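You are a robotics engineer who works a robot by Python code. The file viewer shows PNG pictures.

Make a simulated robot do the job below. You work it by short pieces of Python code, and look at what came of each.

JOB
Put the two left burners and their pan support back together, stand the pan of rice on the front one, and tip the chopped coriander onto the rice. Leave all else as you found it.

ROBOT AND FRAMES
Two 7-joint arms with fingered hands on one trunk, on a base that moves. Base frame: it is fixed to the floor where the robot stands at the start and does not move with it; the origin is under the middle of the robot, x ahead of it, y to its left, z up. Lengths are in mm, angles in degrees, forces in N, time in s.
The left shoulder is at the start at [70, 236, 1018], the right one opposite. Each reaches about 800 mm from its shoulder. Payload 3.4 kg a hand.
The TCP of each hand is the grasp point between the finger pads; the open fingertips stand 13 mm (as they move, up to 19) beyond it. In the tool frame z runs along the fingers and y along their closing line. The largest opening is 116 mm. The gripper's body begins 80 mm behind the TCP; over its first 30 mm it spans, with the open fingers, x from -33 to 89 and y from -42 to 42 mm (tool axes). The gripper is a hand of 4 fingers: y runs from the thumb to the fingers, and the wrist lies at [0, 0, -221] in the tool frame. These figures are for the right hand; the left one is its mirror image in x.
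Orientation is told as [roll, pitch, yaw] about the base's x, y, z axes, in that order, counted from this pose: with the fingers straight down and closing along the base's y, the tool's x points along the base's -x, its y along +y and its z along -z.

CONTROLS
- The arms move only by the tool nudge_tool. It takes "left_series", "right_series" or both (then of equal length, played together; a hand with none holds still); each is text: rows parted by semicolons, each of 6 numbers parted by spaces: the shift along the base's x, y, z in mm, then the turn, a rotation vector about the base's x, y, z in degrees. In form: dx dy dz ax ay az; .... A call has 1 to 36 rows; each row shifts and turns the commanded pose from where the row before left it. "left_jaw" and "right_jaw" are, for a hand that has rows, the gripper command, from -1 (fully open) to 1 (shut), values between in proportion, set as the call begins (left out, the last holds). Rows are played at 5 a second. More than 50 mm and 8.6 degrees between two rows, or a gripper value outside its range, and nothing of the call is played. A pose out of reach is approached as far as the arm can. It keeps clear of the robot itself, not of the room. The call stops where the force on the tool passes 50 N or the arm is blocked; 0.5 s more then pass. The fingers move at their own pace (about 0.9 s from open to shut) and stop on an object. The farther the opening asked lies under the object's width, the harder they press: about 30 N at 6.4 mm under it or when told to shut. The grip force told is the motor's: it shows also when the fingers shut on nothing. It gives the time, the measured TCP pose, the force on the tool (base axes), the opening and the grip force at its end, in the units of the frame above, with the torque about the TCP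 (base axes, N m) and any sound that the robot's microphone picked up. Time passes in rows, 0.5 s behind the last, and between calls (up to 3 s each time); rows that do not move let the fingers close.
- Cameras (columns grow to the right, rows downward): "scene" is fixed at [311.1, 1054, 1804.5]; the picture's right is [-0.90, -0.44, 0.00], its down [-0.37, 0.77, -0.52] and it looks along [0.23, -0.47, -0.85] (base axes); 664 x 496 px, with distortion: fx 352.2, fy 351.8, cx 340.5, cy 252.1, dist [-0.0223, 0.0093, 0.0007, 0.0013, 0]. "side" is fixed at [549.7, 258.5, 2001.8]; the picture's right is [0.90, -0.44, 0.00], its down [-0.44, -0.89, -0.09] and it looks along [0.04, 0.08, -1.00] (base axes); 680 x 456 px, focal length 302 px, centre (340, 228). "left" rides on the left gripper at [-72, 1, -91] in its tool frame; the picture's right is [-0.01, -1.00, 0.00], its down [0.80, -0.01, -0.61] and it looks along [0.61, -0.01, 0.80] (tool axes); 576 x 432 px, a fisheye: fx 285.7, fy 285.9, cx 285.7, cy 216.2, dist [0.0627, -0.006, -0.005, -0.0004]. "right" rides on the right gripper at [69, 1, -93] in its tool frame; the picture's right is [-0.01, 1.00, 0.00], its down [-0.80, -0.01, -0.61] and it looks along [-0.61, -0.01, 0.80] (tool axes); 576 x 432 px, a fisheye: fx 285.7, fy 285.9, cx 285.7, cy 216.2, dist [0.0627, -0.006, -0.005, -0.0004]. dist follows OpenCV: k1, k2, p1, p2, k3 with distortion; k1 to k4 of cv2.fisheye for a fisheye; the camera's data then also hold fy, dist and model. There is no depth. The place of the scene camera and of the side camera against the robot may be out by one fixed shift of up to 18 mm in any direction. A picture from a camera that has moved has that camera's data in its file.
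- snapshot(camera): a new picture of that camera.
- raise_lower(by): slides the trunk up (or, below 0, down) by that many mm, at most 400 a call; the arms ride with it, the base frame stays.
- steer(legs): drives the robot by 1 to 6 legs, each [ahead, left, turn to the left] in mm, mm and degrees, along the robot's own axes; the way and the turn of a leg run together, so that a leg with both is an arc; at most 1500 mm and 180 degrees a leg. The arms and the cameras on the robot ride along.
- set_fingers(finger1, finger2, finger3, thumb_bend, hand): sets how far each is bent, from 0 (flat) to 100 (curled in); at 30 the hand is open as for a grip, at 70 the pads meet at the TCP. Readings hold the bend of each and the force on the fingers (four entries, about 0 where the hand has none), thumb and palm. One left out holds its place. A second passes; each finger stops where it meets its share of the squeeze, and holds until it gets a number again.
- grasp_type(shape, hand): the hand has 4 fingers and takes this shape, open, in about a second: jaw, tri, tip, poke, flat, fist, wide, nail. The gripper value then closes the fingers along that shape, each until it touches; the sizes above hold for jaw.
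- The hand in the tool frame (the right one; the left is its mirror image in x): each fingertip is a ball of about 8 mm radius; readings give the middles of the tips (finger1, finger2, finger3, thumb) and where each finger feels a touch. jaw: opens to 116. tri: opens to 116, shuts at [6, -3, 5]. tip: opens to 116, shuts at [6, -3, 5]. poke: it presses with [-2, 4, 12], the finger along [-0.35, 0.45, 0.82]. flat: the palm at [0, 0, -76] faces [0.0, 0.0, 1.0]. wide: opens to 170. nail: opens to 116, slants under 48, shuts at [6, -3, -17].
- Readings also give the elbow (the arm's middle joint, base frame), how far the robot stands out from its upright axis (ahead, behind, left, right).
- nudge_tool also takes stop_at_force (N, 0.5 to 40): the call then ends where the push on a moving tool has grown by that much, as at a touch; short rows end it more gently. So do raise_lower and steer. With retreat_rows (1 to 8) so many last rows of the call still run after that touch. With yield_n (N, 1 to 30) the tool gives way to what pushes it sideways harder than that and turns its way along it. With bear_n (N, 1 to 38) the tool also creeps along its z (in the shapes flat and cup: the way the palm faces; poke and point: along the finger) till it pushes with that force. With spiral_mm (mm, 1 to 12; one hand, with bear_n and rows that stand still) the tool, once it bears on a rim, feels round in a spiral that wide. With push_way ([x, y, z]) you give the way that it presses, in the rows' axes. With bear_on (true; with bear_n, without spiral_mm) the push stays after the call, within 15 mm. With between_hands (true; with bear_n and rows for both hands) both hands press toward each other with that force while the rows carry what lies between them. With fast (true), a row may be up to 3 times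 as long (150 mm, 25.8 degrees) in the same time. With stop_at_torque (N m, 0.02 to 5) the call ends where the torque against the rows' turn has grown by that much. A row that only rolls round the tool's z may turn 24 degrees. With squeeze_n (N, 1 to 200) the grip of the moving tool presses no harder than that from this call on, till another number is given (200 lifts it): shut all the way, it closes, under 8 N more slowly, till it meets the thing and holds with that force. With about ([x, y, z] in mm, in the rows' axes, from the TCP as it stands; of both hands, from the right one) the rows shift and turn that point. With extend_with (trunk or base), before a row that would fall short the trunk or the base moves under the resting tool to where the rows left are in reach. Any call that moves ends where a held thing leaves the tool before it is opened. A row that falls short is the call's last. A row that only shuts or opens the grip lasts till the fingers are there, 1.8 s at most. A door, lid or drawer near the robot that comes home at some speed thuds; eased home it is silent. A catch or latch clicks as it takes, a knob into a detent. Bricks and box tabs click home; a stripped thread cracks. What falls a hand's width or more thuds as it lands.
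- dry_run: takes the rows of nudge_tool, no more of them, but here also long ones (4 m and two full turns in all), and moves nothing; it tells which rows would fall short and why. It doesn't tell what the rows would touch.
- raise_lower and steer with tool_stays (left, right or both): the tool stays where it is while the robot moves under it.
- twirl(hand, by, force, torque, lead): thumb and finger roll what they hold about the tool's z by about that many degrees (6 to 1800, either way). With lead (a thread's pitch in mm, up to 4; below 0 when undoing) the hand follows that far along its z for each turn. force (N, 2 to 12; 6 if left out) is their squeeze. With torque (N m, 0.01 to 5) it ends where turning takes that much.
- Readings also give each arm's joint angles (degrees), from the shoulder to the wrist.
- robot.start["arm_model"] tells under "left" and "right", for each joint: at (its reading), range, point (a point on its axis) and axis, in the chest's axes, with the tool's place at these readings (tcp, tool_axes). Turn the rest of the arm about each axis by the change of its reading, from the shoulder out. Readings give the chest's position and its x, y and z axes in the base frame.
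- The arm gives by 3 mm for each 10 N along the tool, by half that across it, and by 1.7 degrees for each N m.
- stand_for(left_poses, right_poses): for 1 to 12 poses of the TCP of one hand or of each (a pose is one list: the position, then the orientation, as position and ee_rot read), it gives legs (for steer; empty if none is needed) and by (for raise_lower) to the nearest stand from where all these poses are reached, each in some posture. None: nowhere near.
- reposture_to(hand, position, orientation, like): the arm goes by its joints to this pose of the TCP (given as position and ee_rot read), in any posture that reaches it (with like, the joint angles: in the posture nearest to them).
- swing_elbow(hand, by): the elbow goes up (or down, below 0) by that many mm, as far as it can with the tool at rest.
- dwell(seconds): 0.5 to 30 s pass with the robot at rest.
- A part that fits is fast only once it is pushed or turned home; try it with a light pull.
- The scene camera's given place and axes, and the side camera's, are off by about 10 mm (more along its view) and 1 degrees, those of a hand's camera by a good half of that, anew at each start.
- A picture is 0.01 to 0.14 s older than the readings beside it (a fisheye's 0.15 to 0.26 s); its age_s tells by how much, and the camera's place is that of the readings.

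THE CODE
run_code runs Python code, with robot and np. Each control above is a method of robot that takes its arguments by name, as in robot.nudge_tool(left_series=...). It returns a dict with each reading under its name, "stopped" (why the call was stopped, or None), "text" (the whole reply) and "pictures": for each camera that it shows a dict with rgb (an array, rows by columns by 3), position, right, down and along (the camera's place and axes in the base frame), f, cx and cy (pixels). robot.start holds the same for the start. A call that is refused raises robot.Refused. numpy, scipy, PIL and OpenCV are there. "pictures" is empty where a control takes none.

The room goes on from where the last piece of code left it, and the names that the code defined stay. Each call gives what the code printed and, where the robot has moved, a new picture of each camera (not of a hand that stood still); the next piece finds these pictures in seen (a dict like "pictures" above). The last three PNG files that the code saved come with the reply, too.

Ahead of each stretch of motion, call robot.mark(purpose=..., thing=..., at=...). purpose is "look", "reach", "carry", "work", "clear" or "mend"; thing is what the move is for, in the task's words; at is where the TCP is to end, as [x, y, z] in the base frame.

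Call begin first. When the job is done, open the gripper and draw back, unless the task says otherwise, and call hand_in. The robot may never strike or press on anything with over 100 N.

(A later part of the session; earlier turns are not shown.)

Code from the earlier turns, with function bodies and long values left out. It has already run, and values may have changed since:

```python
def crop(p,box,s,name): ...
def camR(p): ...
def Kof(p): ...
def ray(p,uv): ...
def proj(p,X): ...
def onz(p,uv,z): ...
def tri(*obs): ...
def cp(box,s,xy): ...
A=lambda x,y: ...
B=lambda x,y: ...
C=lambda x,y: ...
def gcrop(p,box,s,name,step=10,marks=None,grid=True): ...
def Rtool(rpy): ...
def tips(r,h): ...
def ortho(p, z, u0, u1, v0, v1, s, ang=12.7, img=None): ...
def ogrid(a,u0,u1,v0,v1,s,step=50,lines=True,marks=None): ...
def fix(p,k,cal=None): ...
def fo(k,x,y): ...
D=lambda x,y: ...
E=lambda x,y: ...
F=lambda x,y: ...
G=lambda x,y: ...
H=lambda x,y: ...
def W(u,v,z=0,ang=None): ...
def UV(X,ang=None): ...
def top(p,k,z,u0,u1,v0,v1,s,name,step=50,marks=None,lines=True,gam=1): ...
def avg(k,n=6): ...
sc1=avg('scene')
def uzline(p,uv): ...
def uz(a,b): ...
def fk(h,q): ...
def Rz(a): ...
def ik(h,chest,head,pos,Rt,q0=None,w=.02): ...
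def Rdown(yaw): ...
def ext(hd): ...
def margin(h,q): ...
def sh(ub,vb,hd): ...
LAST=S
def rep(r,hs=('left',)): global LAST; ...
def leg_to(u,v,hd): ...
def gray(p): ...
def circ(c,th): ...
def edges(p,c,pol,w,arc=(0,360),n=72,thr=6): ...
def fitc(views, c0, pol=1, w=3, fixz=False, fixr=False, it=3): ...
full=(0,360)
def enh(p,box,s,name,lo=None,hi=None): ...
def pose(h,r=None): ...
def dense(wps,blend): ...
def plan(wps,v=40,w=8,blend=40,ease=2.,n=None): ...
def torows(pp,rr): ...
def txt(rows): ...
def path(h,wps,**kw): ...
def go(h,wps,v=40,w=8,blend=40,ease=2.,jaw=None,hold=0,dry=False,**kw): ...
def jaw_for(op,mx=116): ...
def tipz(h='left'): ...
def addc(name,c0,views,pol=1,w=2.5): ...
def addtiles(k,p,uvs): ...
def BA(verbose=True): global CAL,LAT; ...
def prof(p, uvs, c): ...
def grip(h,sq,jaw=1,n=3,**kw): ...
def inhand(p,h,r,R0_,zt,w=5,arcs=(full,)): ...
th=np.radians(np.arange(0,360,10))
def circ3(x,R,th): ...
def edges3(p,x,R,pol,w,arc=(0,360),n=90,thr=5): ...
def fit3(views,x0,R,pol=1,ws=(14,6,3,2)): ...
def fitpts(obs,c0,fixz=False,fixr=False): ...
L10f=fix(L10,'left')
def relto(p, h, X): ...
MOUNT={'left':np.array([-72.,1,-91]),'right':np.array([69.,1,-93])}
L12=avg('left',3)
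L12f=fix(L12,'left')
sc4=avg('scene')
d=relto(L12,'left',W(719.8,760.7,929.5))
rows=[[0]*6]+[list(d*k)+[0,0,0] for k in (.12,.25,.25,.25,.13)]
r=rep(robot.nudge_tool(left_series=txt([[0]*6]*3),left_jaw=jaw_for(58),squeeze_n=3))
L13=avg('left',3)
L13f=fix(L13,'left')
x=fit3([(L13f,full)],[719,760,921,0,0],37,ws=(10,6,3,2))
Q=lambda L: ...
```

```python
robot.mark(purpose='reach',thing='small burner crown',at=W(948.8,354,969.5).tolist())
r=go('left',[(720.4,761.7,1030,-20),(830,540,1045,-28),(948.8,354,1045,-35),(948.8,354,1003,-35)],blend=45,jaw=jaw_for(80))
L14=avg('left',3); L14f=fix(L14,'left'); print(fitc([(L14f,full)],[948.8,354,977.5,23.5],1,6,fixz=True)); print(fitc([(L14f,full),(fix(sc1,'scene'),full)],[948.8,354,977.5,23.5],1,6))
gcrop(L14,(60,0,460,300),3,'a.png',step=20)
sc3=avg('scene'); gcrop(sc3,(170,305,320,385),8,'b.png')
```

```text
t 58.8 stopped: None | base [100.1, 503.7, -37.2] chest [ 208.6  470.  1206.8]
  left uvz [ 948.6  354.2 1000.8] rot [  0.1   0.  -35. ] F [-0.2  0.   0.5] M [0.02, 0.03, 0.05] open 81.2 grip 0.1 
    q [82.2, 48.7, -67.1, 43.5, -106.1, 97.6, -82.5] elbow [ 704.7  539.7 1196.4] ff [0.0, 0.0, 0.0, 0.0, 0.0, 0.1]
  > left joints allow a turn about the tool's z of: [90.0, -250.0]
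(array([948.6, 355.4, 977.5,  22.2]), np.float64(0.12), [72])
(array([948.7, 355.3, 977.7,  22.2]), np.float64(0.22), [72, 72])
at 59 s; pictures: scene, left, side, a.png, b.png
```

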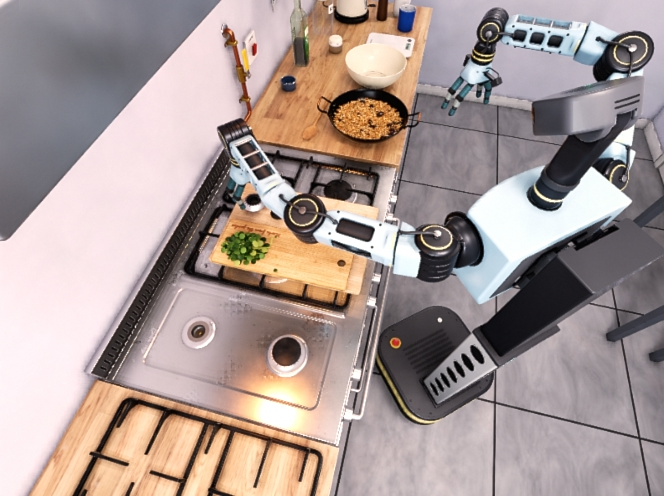

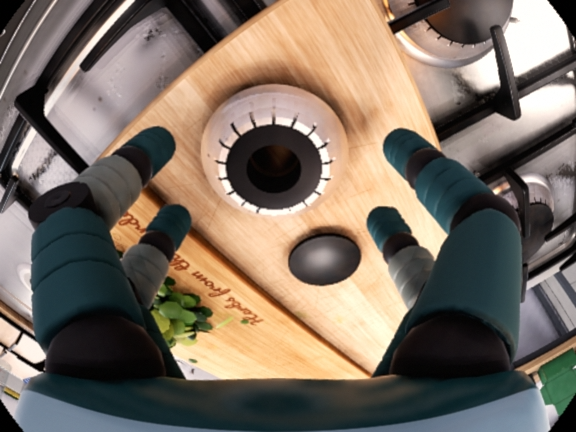

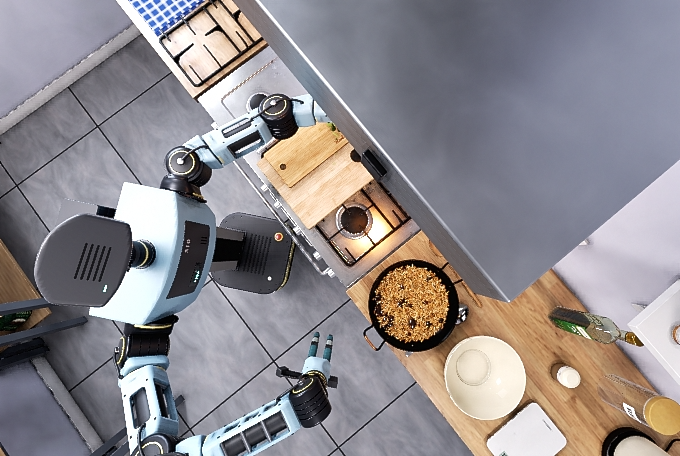

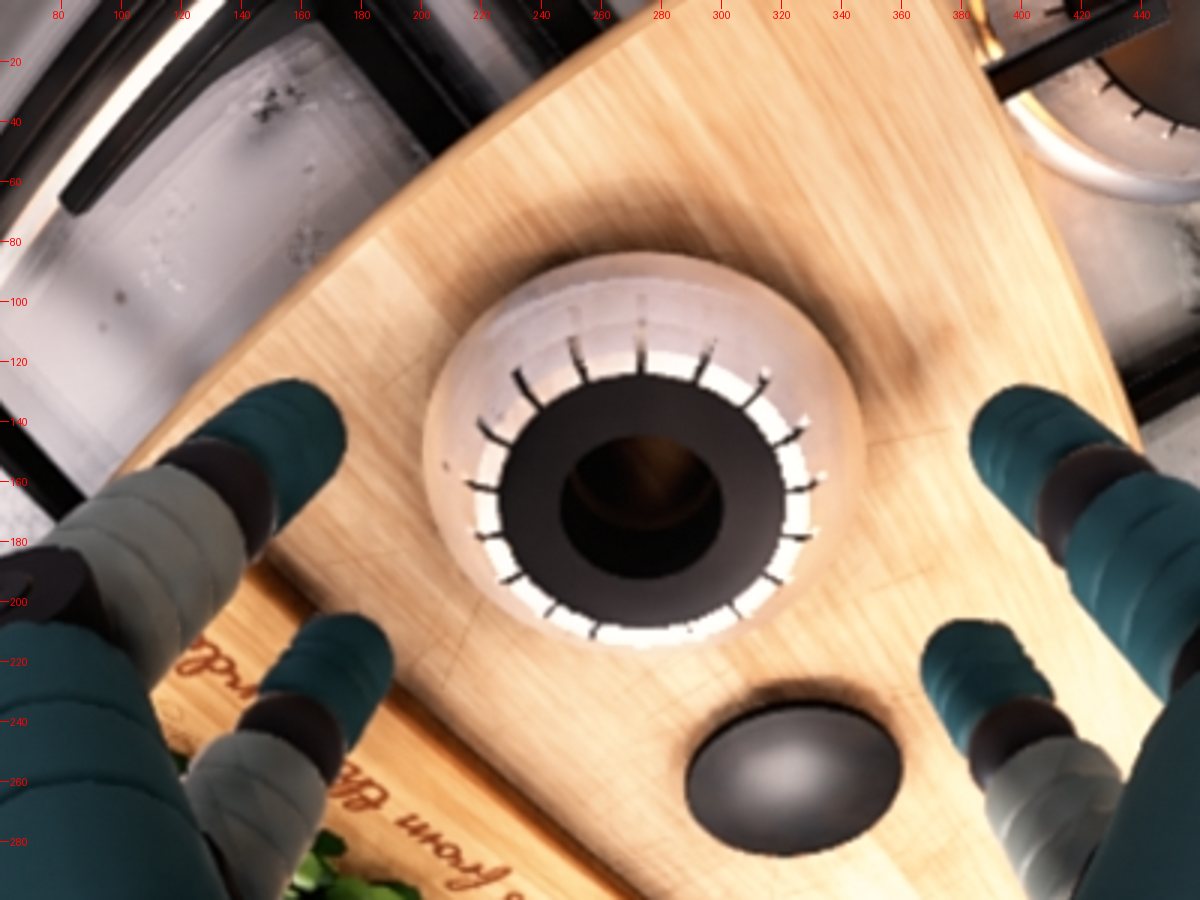

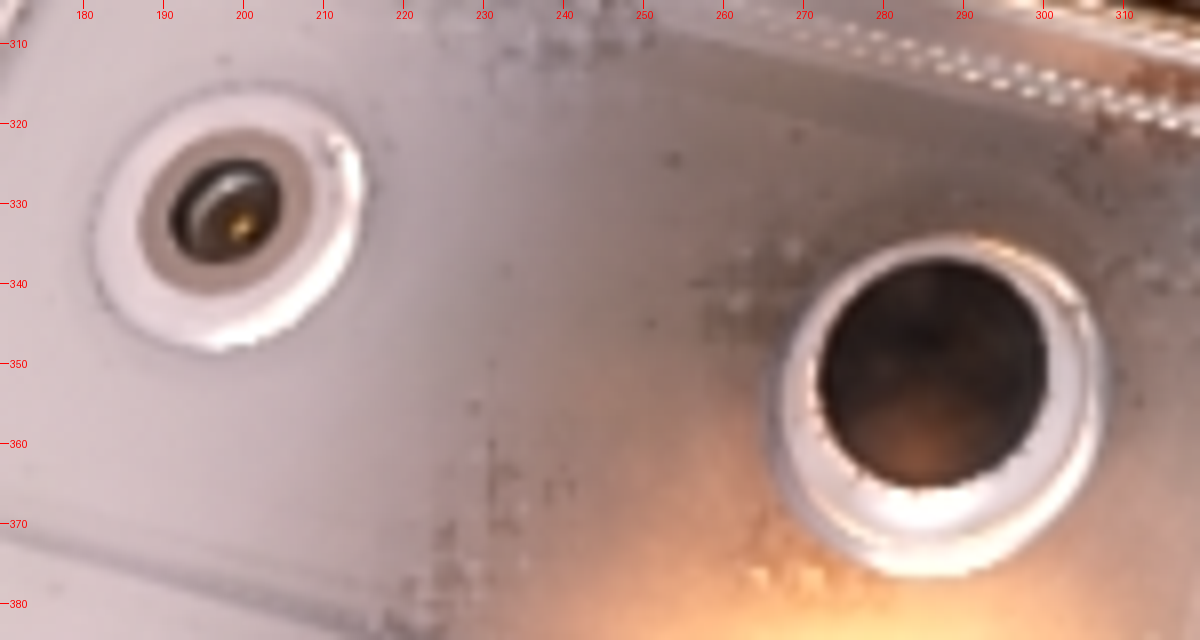

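```python
print(fitc([(L14f,full)],[864.2,372.5,960.1,25],1,5,fixz=True))
d=relto(L14,'left',W(948.7,355.3,974)); print(UV(d))
r=rep(robot.nudge_tool(left_series=txt([list(d*k)+[0,0,0] for k in (.25,.4,.35)])))
r=rep(robot.nudge_tool(left_series=txt([[0,0,-2,0,0,0]]*5),stop_at_force=2.5)); print(tipz(),r.get('left_touch'))
r=rep(robot.nudge_tool(left_series=txt([[0]*6]*2),left_jaw=1,squeeze_n=7,bear_n=2)); print(tipz(),r['left_fingertips'],r.get('left_touch'))
```

```text
(array([864.6, 372.7, 960.1,  25.8]), np.float64(0.45), [72])
[ -0.2   1.5 -26.7]
t 60.7 stopped: None | base [100.1, 503.7, -37.2] chest [ 208.6  470.  1206.8]
  left uvz [946.8 355.8 973.9] rot [  0.1   0.  -35. ] F [ 0.3 -0.4 -0.5] M [0.01, -0.0, -0.01] open 81.2 grip 0.1 
    q [78.8, 49.5, -67.1, 44.8, -105.3, 94.7, -81.9] elbow [ 702.5  545.6 1179.1] ff [0.0, 0.0, 0.0, 0.0, 0.0, 0.0]
  > left joints allow a turn about the tool's z of: [90.0, -250.0]
t 62.3 stopped: stopped in row 5 (left hand): the force on the tool changed by as much as was asked; the commanded pose now lies on the row's line, as far along as the tool got | base [100.1, 503.7, -37.1] chest [ 208.6  470.1 1206.8]
  left uvz [946.8 354.4 969.2] rot [  0.1   0.  -35. ] F [-0.3  0.1  0.4] M [-0.01, -0.01, 0.02] open 81.2 grip 0.0 
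    q [78.3, 49.3, -67.2, 44.5, -105.3, 94.0, -82.0] elbow [ 702.2  545.4 1178.5] ff [0.0, 0.4, 0.0, 0.0, 0.3, 0.0]
  > left joints allow a turn about the tool's z of: [90.0, -250.0]
  > stopped in row 5 (left hand): the force on the tool changed by as much as was asked; the commanded pose now lies on the row's line, as far along as the tool got
[[990.7 382.8 964.6]
 [958.  405.5 964.8]
 [903.6 325.6 963.6]
 [935.1 304.6 963.9]] [None, [19.0, 52.3, 12.8], None, None]
t 63.9 stopped: None | base [100.1, 503.7, -37.1] chest [ 208.4  470.6 1208.5]
  left uvz [946.5 354.3 969.6] rot [  0.1   0.  -35. ] F [ 0.7 -0.2  2.9] M [0.01, 0.1, -0.01] open 57.8 grip 6.6 
    q [78.4, 49.2, -67.2, 44.4, -105.3, 94.0, -82.0] elbow [ 702.2  545.4 1178.5] ff [6.1, 6.1, 6.9, 0.1, 5.7, 0.0]
  > left joints allow a turn about the tool's z of: [90.0, -250.0]
[[983.3 373.3 964.2]
 [953.1 396.2 964.9]
 [910.2 334.4 965.2]
 [940.7 312.8 964.5]] [[-19.3, 36.7, 5.5], [18.6, 38.1, 4.8], [18.3, -37.1, 4.3], [-19.1, -37.3, 5.0]] [[-16.1, 31.9, 1.9], [17.1, 35.4, 4.8], [17.3, -35.1, 5.1], [-18.1, -31.9, 2.2]]
at 64 s; pictures: scene, left, side
```

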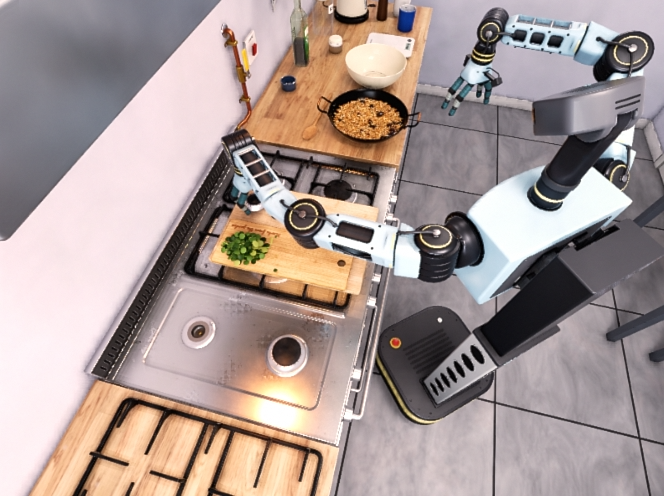

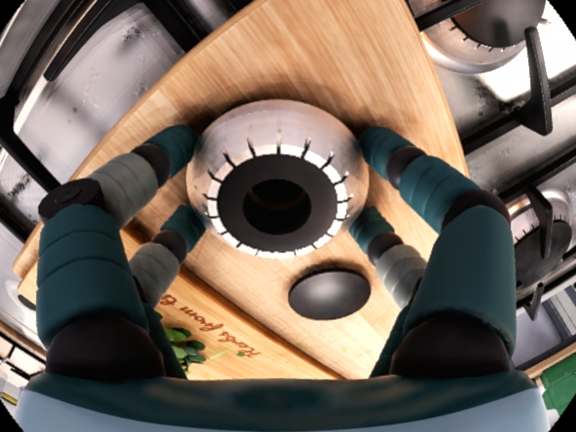

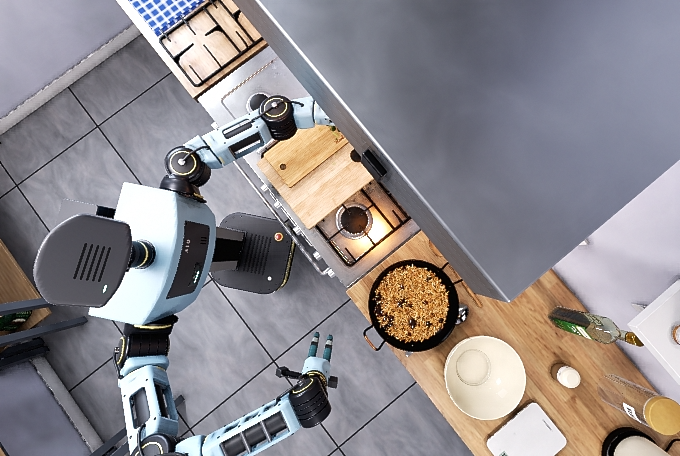

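```python
robot.mark(purpose='carry',thing='small burner crown',at=W(967,761,912).tolist())
r=rep(robot.nudge_tool(left_series='0 0 4 0 0 0; 0 0 8 0 0 0; 0 0 10 0 0 0')); print(r['left_fingertips'],r.get('left_touch'))
if r['stopped'] is None and max(t[2] for t in r['left_touch'])<4:
    r=go('left',[(945,360,1035,-33),(935,600,1035,-3),(956,692,990,10)],blend=35,v=35,ease=3)
    print(r['left_fingertips'],r.get('left_touch'))
    L15=avg('left',3); L15f=fix(L15,'left'); gcrop(L15,(60,0,400,280),4,'a.png',step=20)
```

```text
t 65.1 stopped: None | base [100.1, 503.7, -37.2] chest [ 209.5  469.8 1208.7]
  left uvz [947.9 355.  989.9] rot [  0.1   0.  -35. ] F [0.  0.5 0.7] M [-0.01, -0.01, -0.04] open 57.9 grip 6.9 
    q [80.5, 49.6, -67.1, 45.0, -105.5, 96.4, -82.0] elbow [ 703.3  545.4 1186.4] ff [5.9, 5.5, 5.6, 0.0, 5.8, 0.1]
  > left joints allow a turn about the tool's z of: [90.0, -250.0]
[[-19.3, 36.7, 5.5], [18.6, 38.1, 4.8], [18.3, -37.1, 4.3], [-19.1, -37.3, 5.0]] [[-15.8, 31.9, 1.4], [17.5, 33.0, 2.3], [15.6, -33.4, 2.1], [-16.4, -32.5, 1.7]]
t 68.3 stopped: None | base [100.1, 503.7, -37.1] chest [ 209.3  471.5 1208.2]
  left uvz [955.  691.7 989.9] rot [-0.2  0.   9.8] F [ 0.4  0.4 -1.3] M [-0.02, 0.0, 0.04] open 57.3 grip 7.2 
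    q [66.3, 93.7, -67.7, 57.6, -87.8, 89.4, -66.3] elbow [ 650.8  738.2 1216. ] ff [6.0, 5.6, 5.8, 0.0, 5.9, 0.1]
  > left joints allow a turn about the tool's z of: [100.0, -230.0]
[[-20.3, 36.4, 3.6], [18.6, 38.1, 4.8], [18.3, -37.1, 4.3], [-18.9, -35.6, 4.6]] [[-16.3, 31.4, 1.4], [16.9, 33.3, 1.4], [15.4, -31.9, 2.2], [-17.2, -31.6, 1.5]]
at 68 s; pictures: scene, left, side, a.png
```

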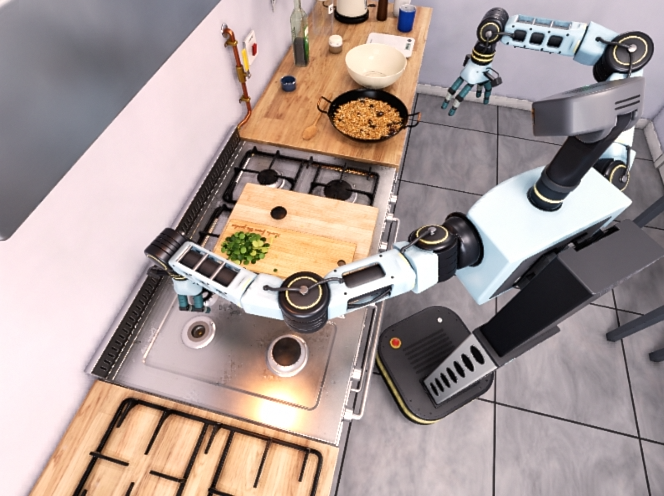

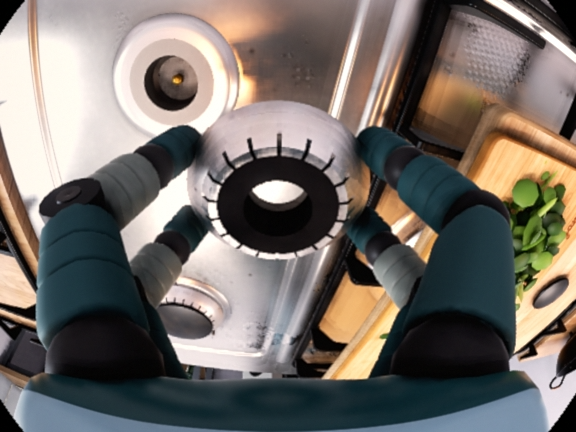

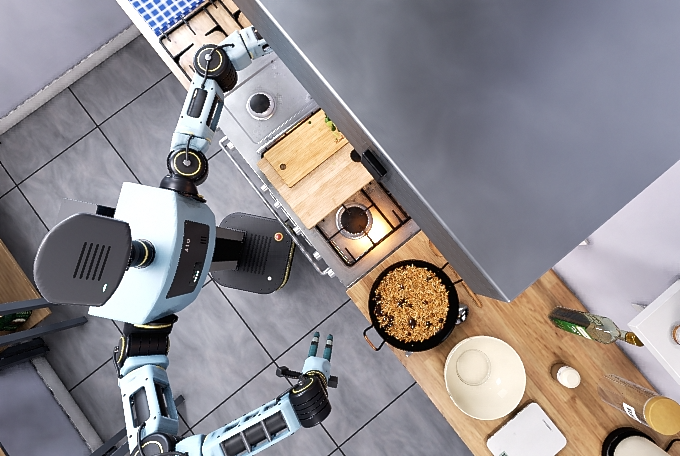

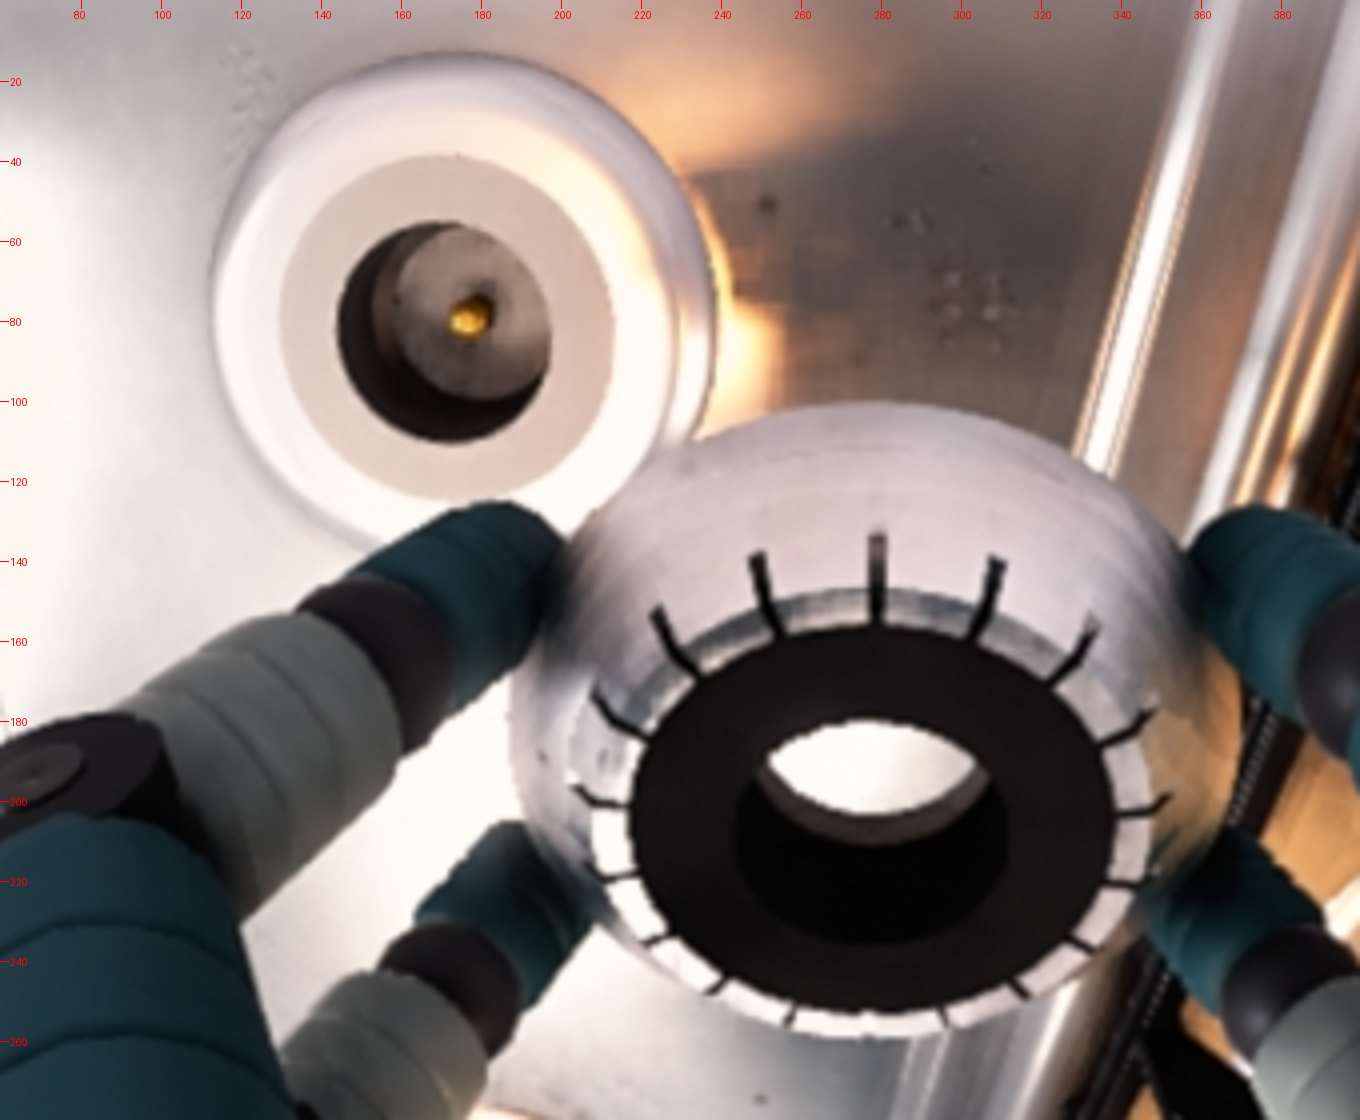

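```python
for z in (900.4,902.5):
    print(z,fitc([(L15f,(0,200))],[967,761,z,18],1,6,fixz=True),fitc([(L15f,(-100,130))],[967,761,z,28.5],1,4,fixz=True),fitc([(fix(sc1,'scene'),full)],[967,761,z,18.3],1,3,fixz=True))
print('joint',fitc([(L15f,(0,200)),(fix(sc1,'scene'),full)],[967,761,901,18.3],1,4))
cr=fit3([(L15f,full)],[956,692,999,0,0],22.2,ws=(8,4,2)); print('crown',cr)
Q=lambda L:[cp((60,0),4,x) for x in L]
g15=Q([(465,52),(350,80),(265,160),(220,250),(213,330),(235,420),(580,82),(660,160),(705,250),(718,330),(705,410)])
print('flange',fitpts([(L15f,g15)],[967,761,896.2,45],fixz=True))
print('jet',UV(onz(L15f,cp((60,0),4,(467,322)),883.4)))
print('front cap',fitc([(L15f,(-120,60))],[719,760.5,919.5,36.5],1,4,fixz=True))
print(UV(L15['position']-pose('left')[1]@MOUNT['left']))
```

```text
900.4 (array([969.8, 763.9, 900.4,  18.2]), np.float64(0.08), [72]) (array([969.8, 764. , 900.4,  28.7]), np.float64(0.08), [72]) (array([967.3, 761. , 900.4,  18.4]), np.float64(0.09), [72])
902.5 (array([970.3, 763.2, 902.5,  18. ]), np.float64(0.08), [72]) (array([970.4, 763.3, 902.5,  28.3]), np.float64(0.08), [72]) (array([966.3, 761.5, 902.5,  18.4]), np.float64(0.09), [72])
joint (array([967.4, 761. , 900.2,  18.4]), np.float64(0.08), [11, 72])
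crown (array([954.4, 691. , 999.1,  -0.1,  -1.2]), np.float64(0.13), [90])
flange (array([969.6, 763.5, 896.2,  44.1]), array([ 0.6,  0. , -1.1, -0.3,  0.1,  0.7,  0.8, -0.2, -0.4, -0.1, -0.1,  0. , -0. ]))
jet [968.3 765.1 883.4]
front cap (array([727.2, 763.3, 919.5,  37.8]), np.float64(0.17), [58])
[954.2 691.7 989.1]
at 68 s; pictures: none, as the robot has not moved
```

```python
p=UV(LAST['left_position']); t=p+[14.9,72.9,0]; print(t)
robot.mark(purpose='carry',thing='small burner crown',at=W(t[0],t[1],912).tolist())
r=go('left',[(t[0],t[1],970),(t[0],t[1],936)],blend=25,v=28)
L16=avg('left',3); L16f=fix(L16,'left')
cr=fit3([(L16f,full)],[t[0],t[1],946,0,0],22.2,ws=(8,4,2)); print('crown',cr)
gcrop(L16,(130,10,430,290),4,'a.png',step=20,marks=np.r_[proj(L16f,circ([cr[0][0]+.4,cr[0][1],900.4,28.65],th)),proj(L16f,circ([cr[0][0]+.4,cr[0][1],896.2,44.1],th))])
```

```text
[969.9 764.6 989.9]
t 70.1 stopped: None | base [100.1, 503.7, -37.1] chest [ 209.3  471.7 1208.2]
  left uvz [969.3 764.9 937.8] rot [-0.2 -0.1  9.7] F [-0.1  0.7 -0.6] M [0.01, -0.01, 0.01] open 57.3 grip 7.3 
    q [60.9, 85.2, -69.9, 30.4, -83.3, 83.2, -86.0] elbow [ 667.5  709.9 1188.7] ff [5.9, 5.6, 5.8, 0.0, 5.8, 0.0]
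  > left joints allow a turn about the tool's z of: [80.0, -250.0]
crown (array([970.9, 763.9, 946.9,   0.1,  -1.6]), np.float64(0.16), [90])
at 70 s; pictures: scene, left, side, a.png
```

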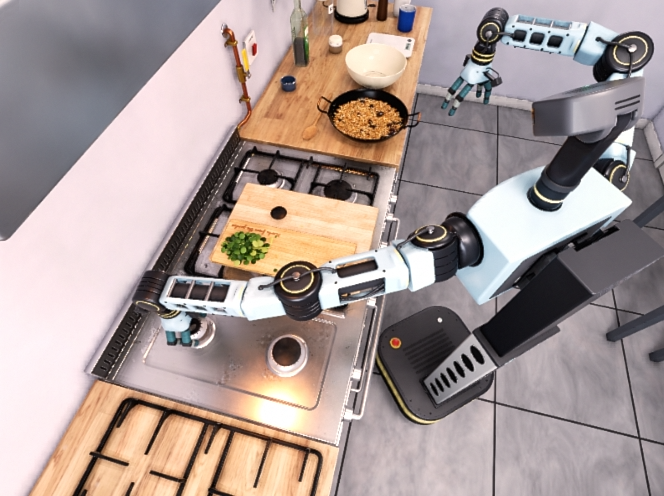

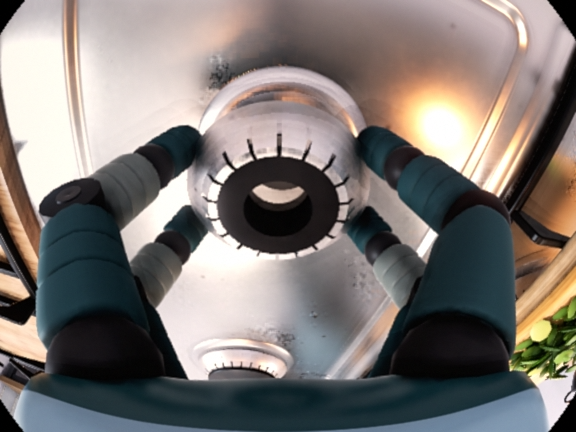

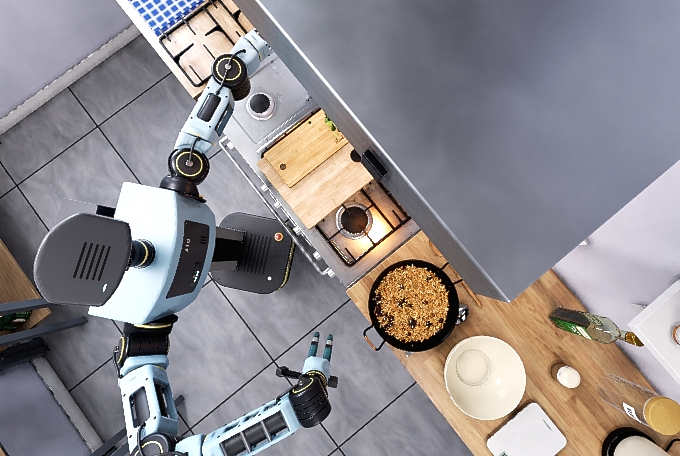

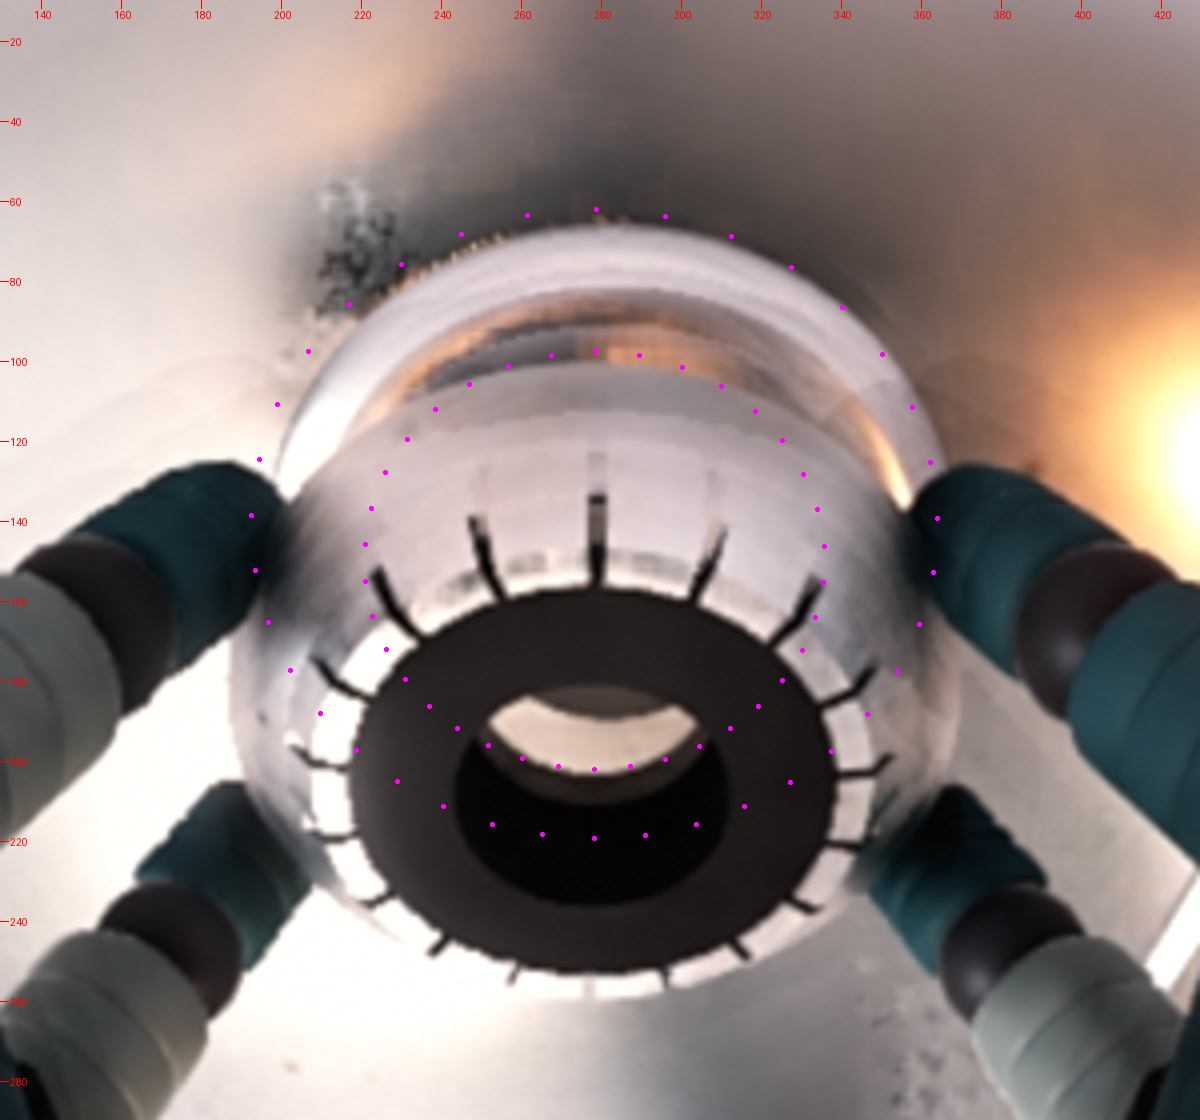

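```python
Q=lambda L:[cp((130,10),4,x) for x in L]
g16=Q([(610,224),(500,242),(400,292),(325,375),(280,465),(720,240),(820,290),(895,370),(943,460)])
print('flange',fitpts([(L16f,g16)],[969,763,896.2,44.1],fixz=True,fixr=True))
print('flange free r',fitpts([(L16f,g16)],[969,763,896.2,44.1],fixz=True)[0])
print('hole',fitpts([(L16f,Q([(535,698),(570,712),(610,718),(650,714),(680,705)]))],[969,763,900.4,18.2],fixz=True,fixr=True))
print('crown',cr[0], 'spigot bore',fitpts([(L16f,Q([(490,722),(520,752),(595,774),(665,755),(698,725)]))],[970,764,925,12.6],fixz=True))
print('bore top',fitpts([(L16f,Q([(455,795),(595,684),(728,797),(592,906),(490,722),(698,725)]))],[970,764,946.9,12.6],fixz=True)[0])
```

```text
flange (array([970. , 761.4, 896.2,  44.1]), array([ 0.1,  0.1,  0.1, -0.4,  0. ,  0.1, -0. , -0.4,  0.1, -0. , -0. ]))
flange free r [970.2 761.4 896.2  43.9]
hole (array([969.6, 761. , 900.4,  18.2]), array([ 0.1, -0. , -0.1, -0.1,  0.1,  0. ,  0. ]))
crown [970.9 763.9 946.9   0.1  -1.6] spigot bore (array([971.9, 763.9, 925. ,  12.9]), array([-0.,  0., -0.,  0.,  0.,  0.,  0.]))
bore top [971.2 764.  946.9  12.3]
at 70 s; pictures: none, as the robot has not moved
```

```python
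d=W(-0.9,-2.7,0)
r=rep(robot.nudge_tool(left_series=txt([[d[0]/2,d[1]/2,-5,0,0,0]]*2+[[0,0,-5,0,0,0]]*2+[[0,0,-2,0,0,0]]*6),stop_at_force=3)); print(tipz(),r.get('left_touch'))
L17=avg('left',3); L17f=fix(L17,'left')
cr=fit3([(L17f,full)],[970,761,921,0,0],22.2,ws=(8,4,2)); print('crown',cr)
gcrop(L17,(130,10,430,290),4,'a.png',step=20,marks=np.r_[proj(L17f,circ([cr[0][0]+.4,cr[0][1],896.2,44.1],th))])
```

```text
t 72.4 stopped: stopped in row 9 (left hand): the force on the tool changed by as much as was asked; the commanded pose now lies on the row's line, as far along as the tool got | base [100.1, 503.7, -37.1] chest [ 209.1  471.6 1208.2]
  left uvz [969.5 763.4 911.7] rot [-0.2 -0.1  9.7] F [-0.5  0.6  0.9] M [0.0, 0.02, -0.01] open 56.9 grip 6.7 
    q [56.6, 83.3, -71.1, 28.6, -79.0, 79.7, -86.7] elbow [ 673.1  699.7 1183.9] ff [6.3, 6.2, 6.6, 0.0, 5.7, 0.0]
  > left joints allow a turn about the tool's z of: [80.0, -260.0]
  > stopped in row 9 (left hand): the force on the tool changed by as much as was asked; the commanded pose now lies on the row's line, as far along as the tool got
[[983.3 802.7 908. ]
 [944.7 797.8 906.7]
 [957.7 723.8 907.5]
 [994.1 731.5 907.3]] [[-16.2, 32.4, 0.7], [17.4, 32.5, 2.9], [16.1, -33.4, 2.1], [-17.1, -32.6, 0.7]]
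crown (array([969.8, 762.7, 922.4,   0.5,  -2.1]), np.float64(0.16), [90])
at 72 s; pictures: scene, left, side, a.png
```

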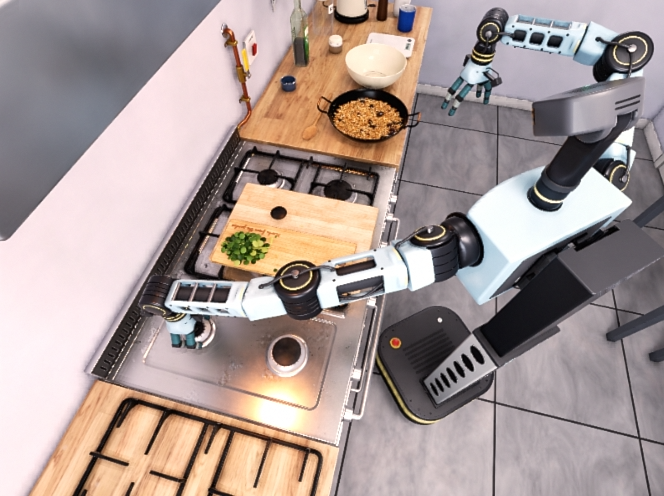

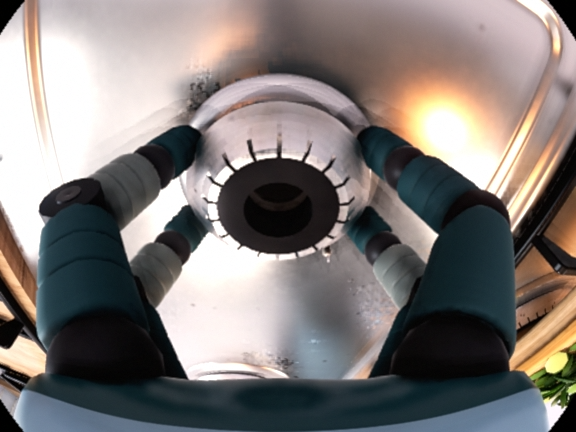

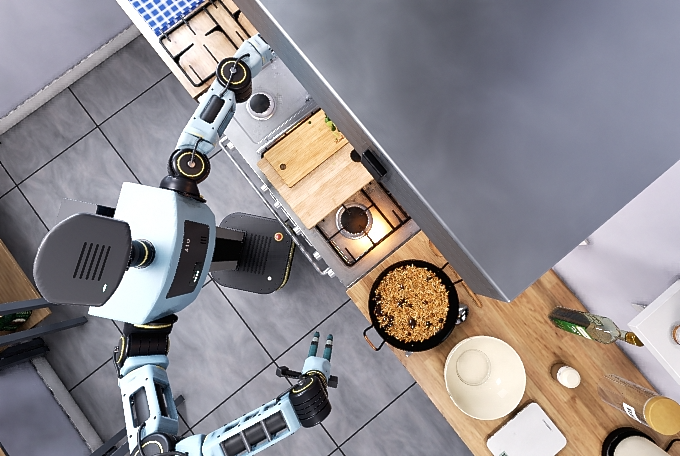

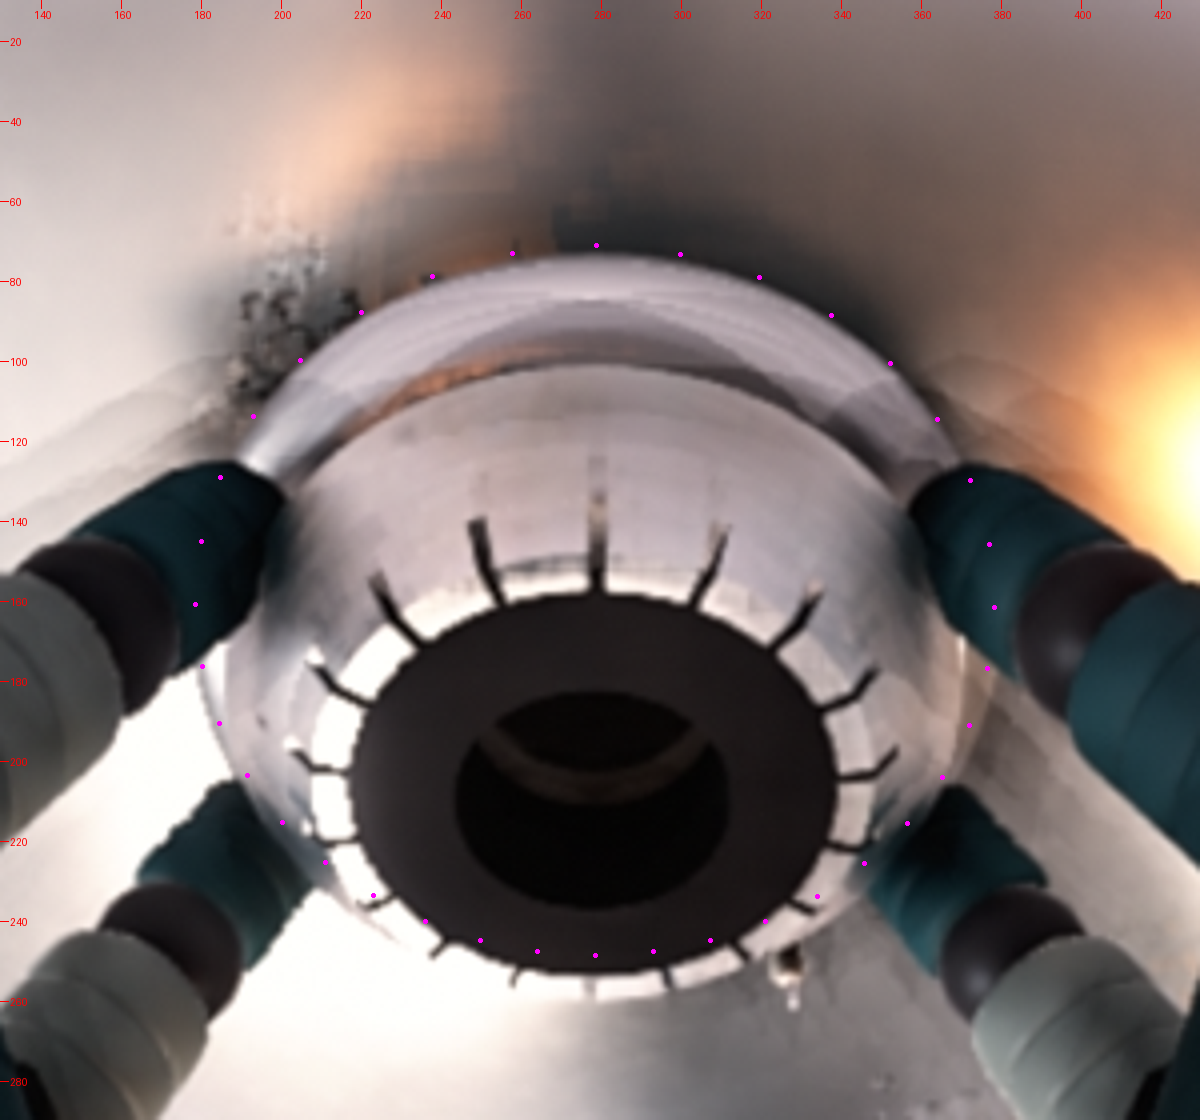

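```python
robot.mark(purpose='clear',thing='small burner crown',at=W(969.5,763,912).tolist())
r=rep(robot.nudge_tool(left_series='0 0 0 0 0 0; 0 0 0 0 0 0',left_jaw=jaw_for(70))); print(tipz(),r.get('left_touch'))
L18=avg('left',3); L18f=fix(L18,'left')
cr=fit3([(L18f,full)],[970,762,918,0,0],22.2,ws=(10,6,3,2)); print('crown',cr)
gcrop(L18,(130,10,430,290),4,'a.png',step=20,marks=np.r_[proj(L18f,circ([cr[0][0],cr[0][1],896.2,44.1],th))])
```

```text
t 73.5 stopped: None | base [100.1, 503.7, -37.2] chest [ 209.2  471.6 1208.2]
  left uvz [969.5 763.3 911.5] rot [-0.2 -0.1  9.7] F [-0.  -0.2  0.1] M [0.01, -0.0, 0.01] open 70.5 grip 0.1 
    q [56.5, 83.4, -71.1, 28.7, -78.9, 79.6, -86.7] elbow [ 673.1  699.7 1183.9] ff [0.0, 0.0, 0.0, 0.0, 0.0, 0.0]
  > left joints allow a turn about the tool's z of: [80.0, -260.0]
[[980.4 809.  906.5]
 [943.2 803.3 906.2]
 [958.4 717.5 907.2]
 [995.4 723.1 906.7]] None
crown (array([968.6, 762.6, 916.6,  -0. ,  -0.3]), np.float64(0.13), [90])
at 74 s; pictures: scene, left, side, a.png
```

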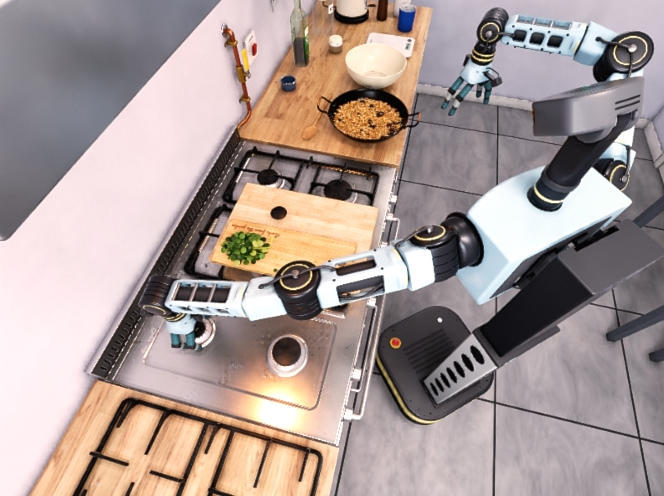

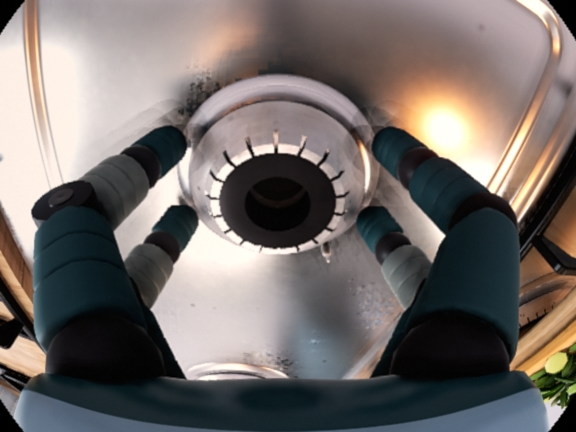

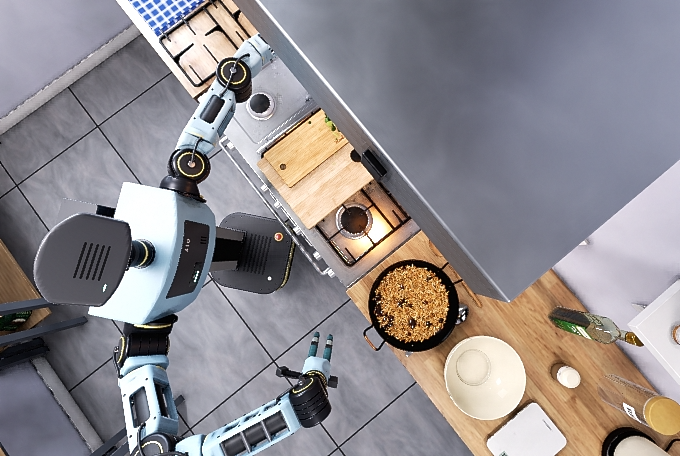

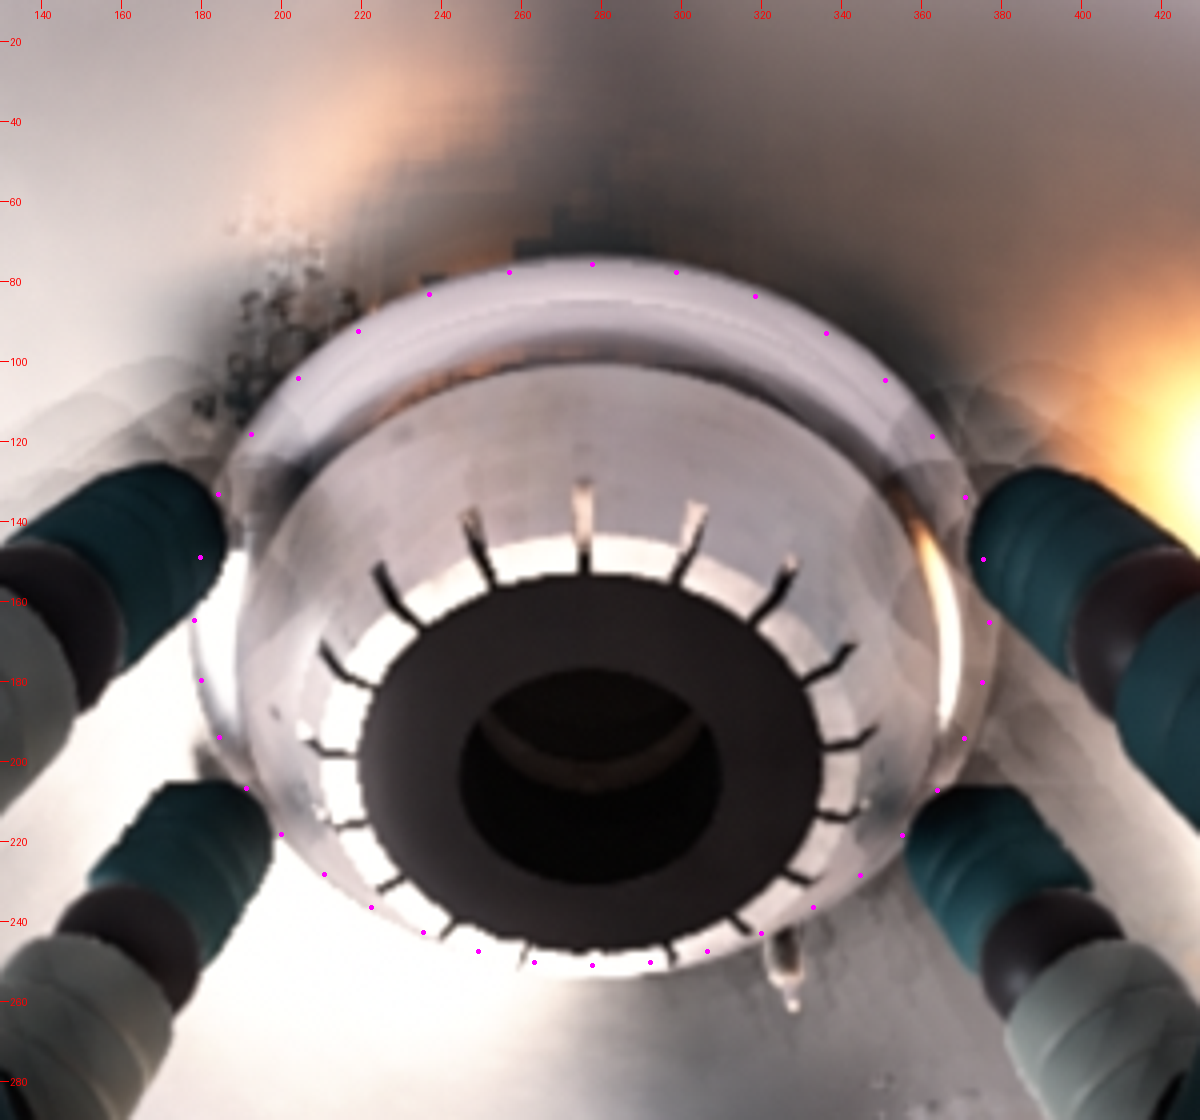

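```python
robot.mark(purpose='reach',thing='small burner cap',at=W(864.4,372.6,969.5).tolist())
r=go('left',[(967,762,1025,8),(880,560,1035,-15),(864.4,372.6,1025,-35),(864.4,372.6,986,-35)],blend=45)
L19=avg('left',3); L19f=fix(L19,'left'); c19=fitc([(L19f,full)],[864.4,372.6,960.3,25],1,6,fixz=True); print(c19)
gcrop(L19,(60,0,460,300),3,'a.png',step=20)
```

```text
t 77.4 stopped: None | base [100.1, 503.7, -37.2] chest [ 209.1  470.3 1207.7]
  left uvz [864.  371.5 986.5] rot [  0.1   0.1 -34.4] F [-0.6 -0.3 -0.6] M [0.01, 0.01, -0.01] open 70.5 grip 0.1 
    q [71.1, 66.8, -64.4, 82.0, -98.6, 96.9, -61.5] elbow [ 696.8  629.4 1178. ] ff [0.0, 0.1, 0.1, 0.1, 0.0, 0.1]
  > left joints allow a turn about the tool's z of: [110.0, -230.0]
(array([864.1, 372.3, 960.3,  25.1]), np.float64(0.22), [72])
at 77 s; pictures: scene, left, side, a.png
```

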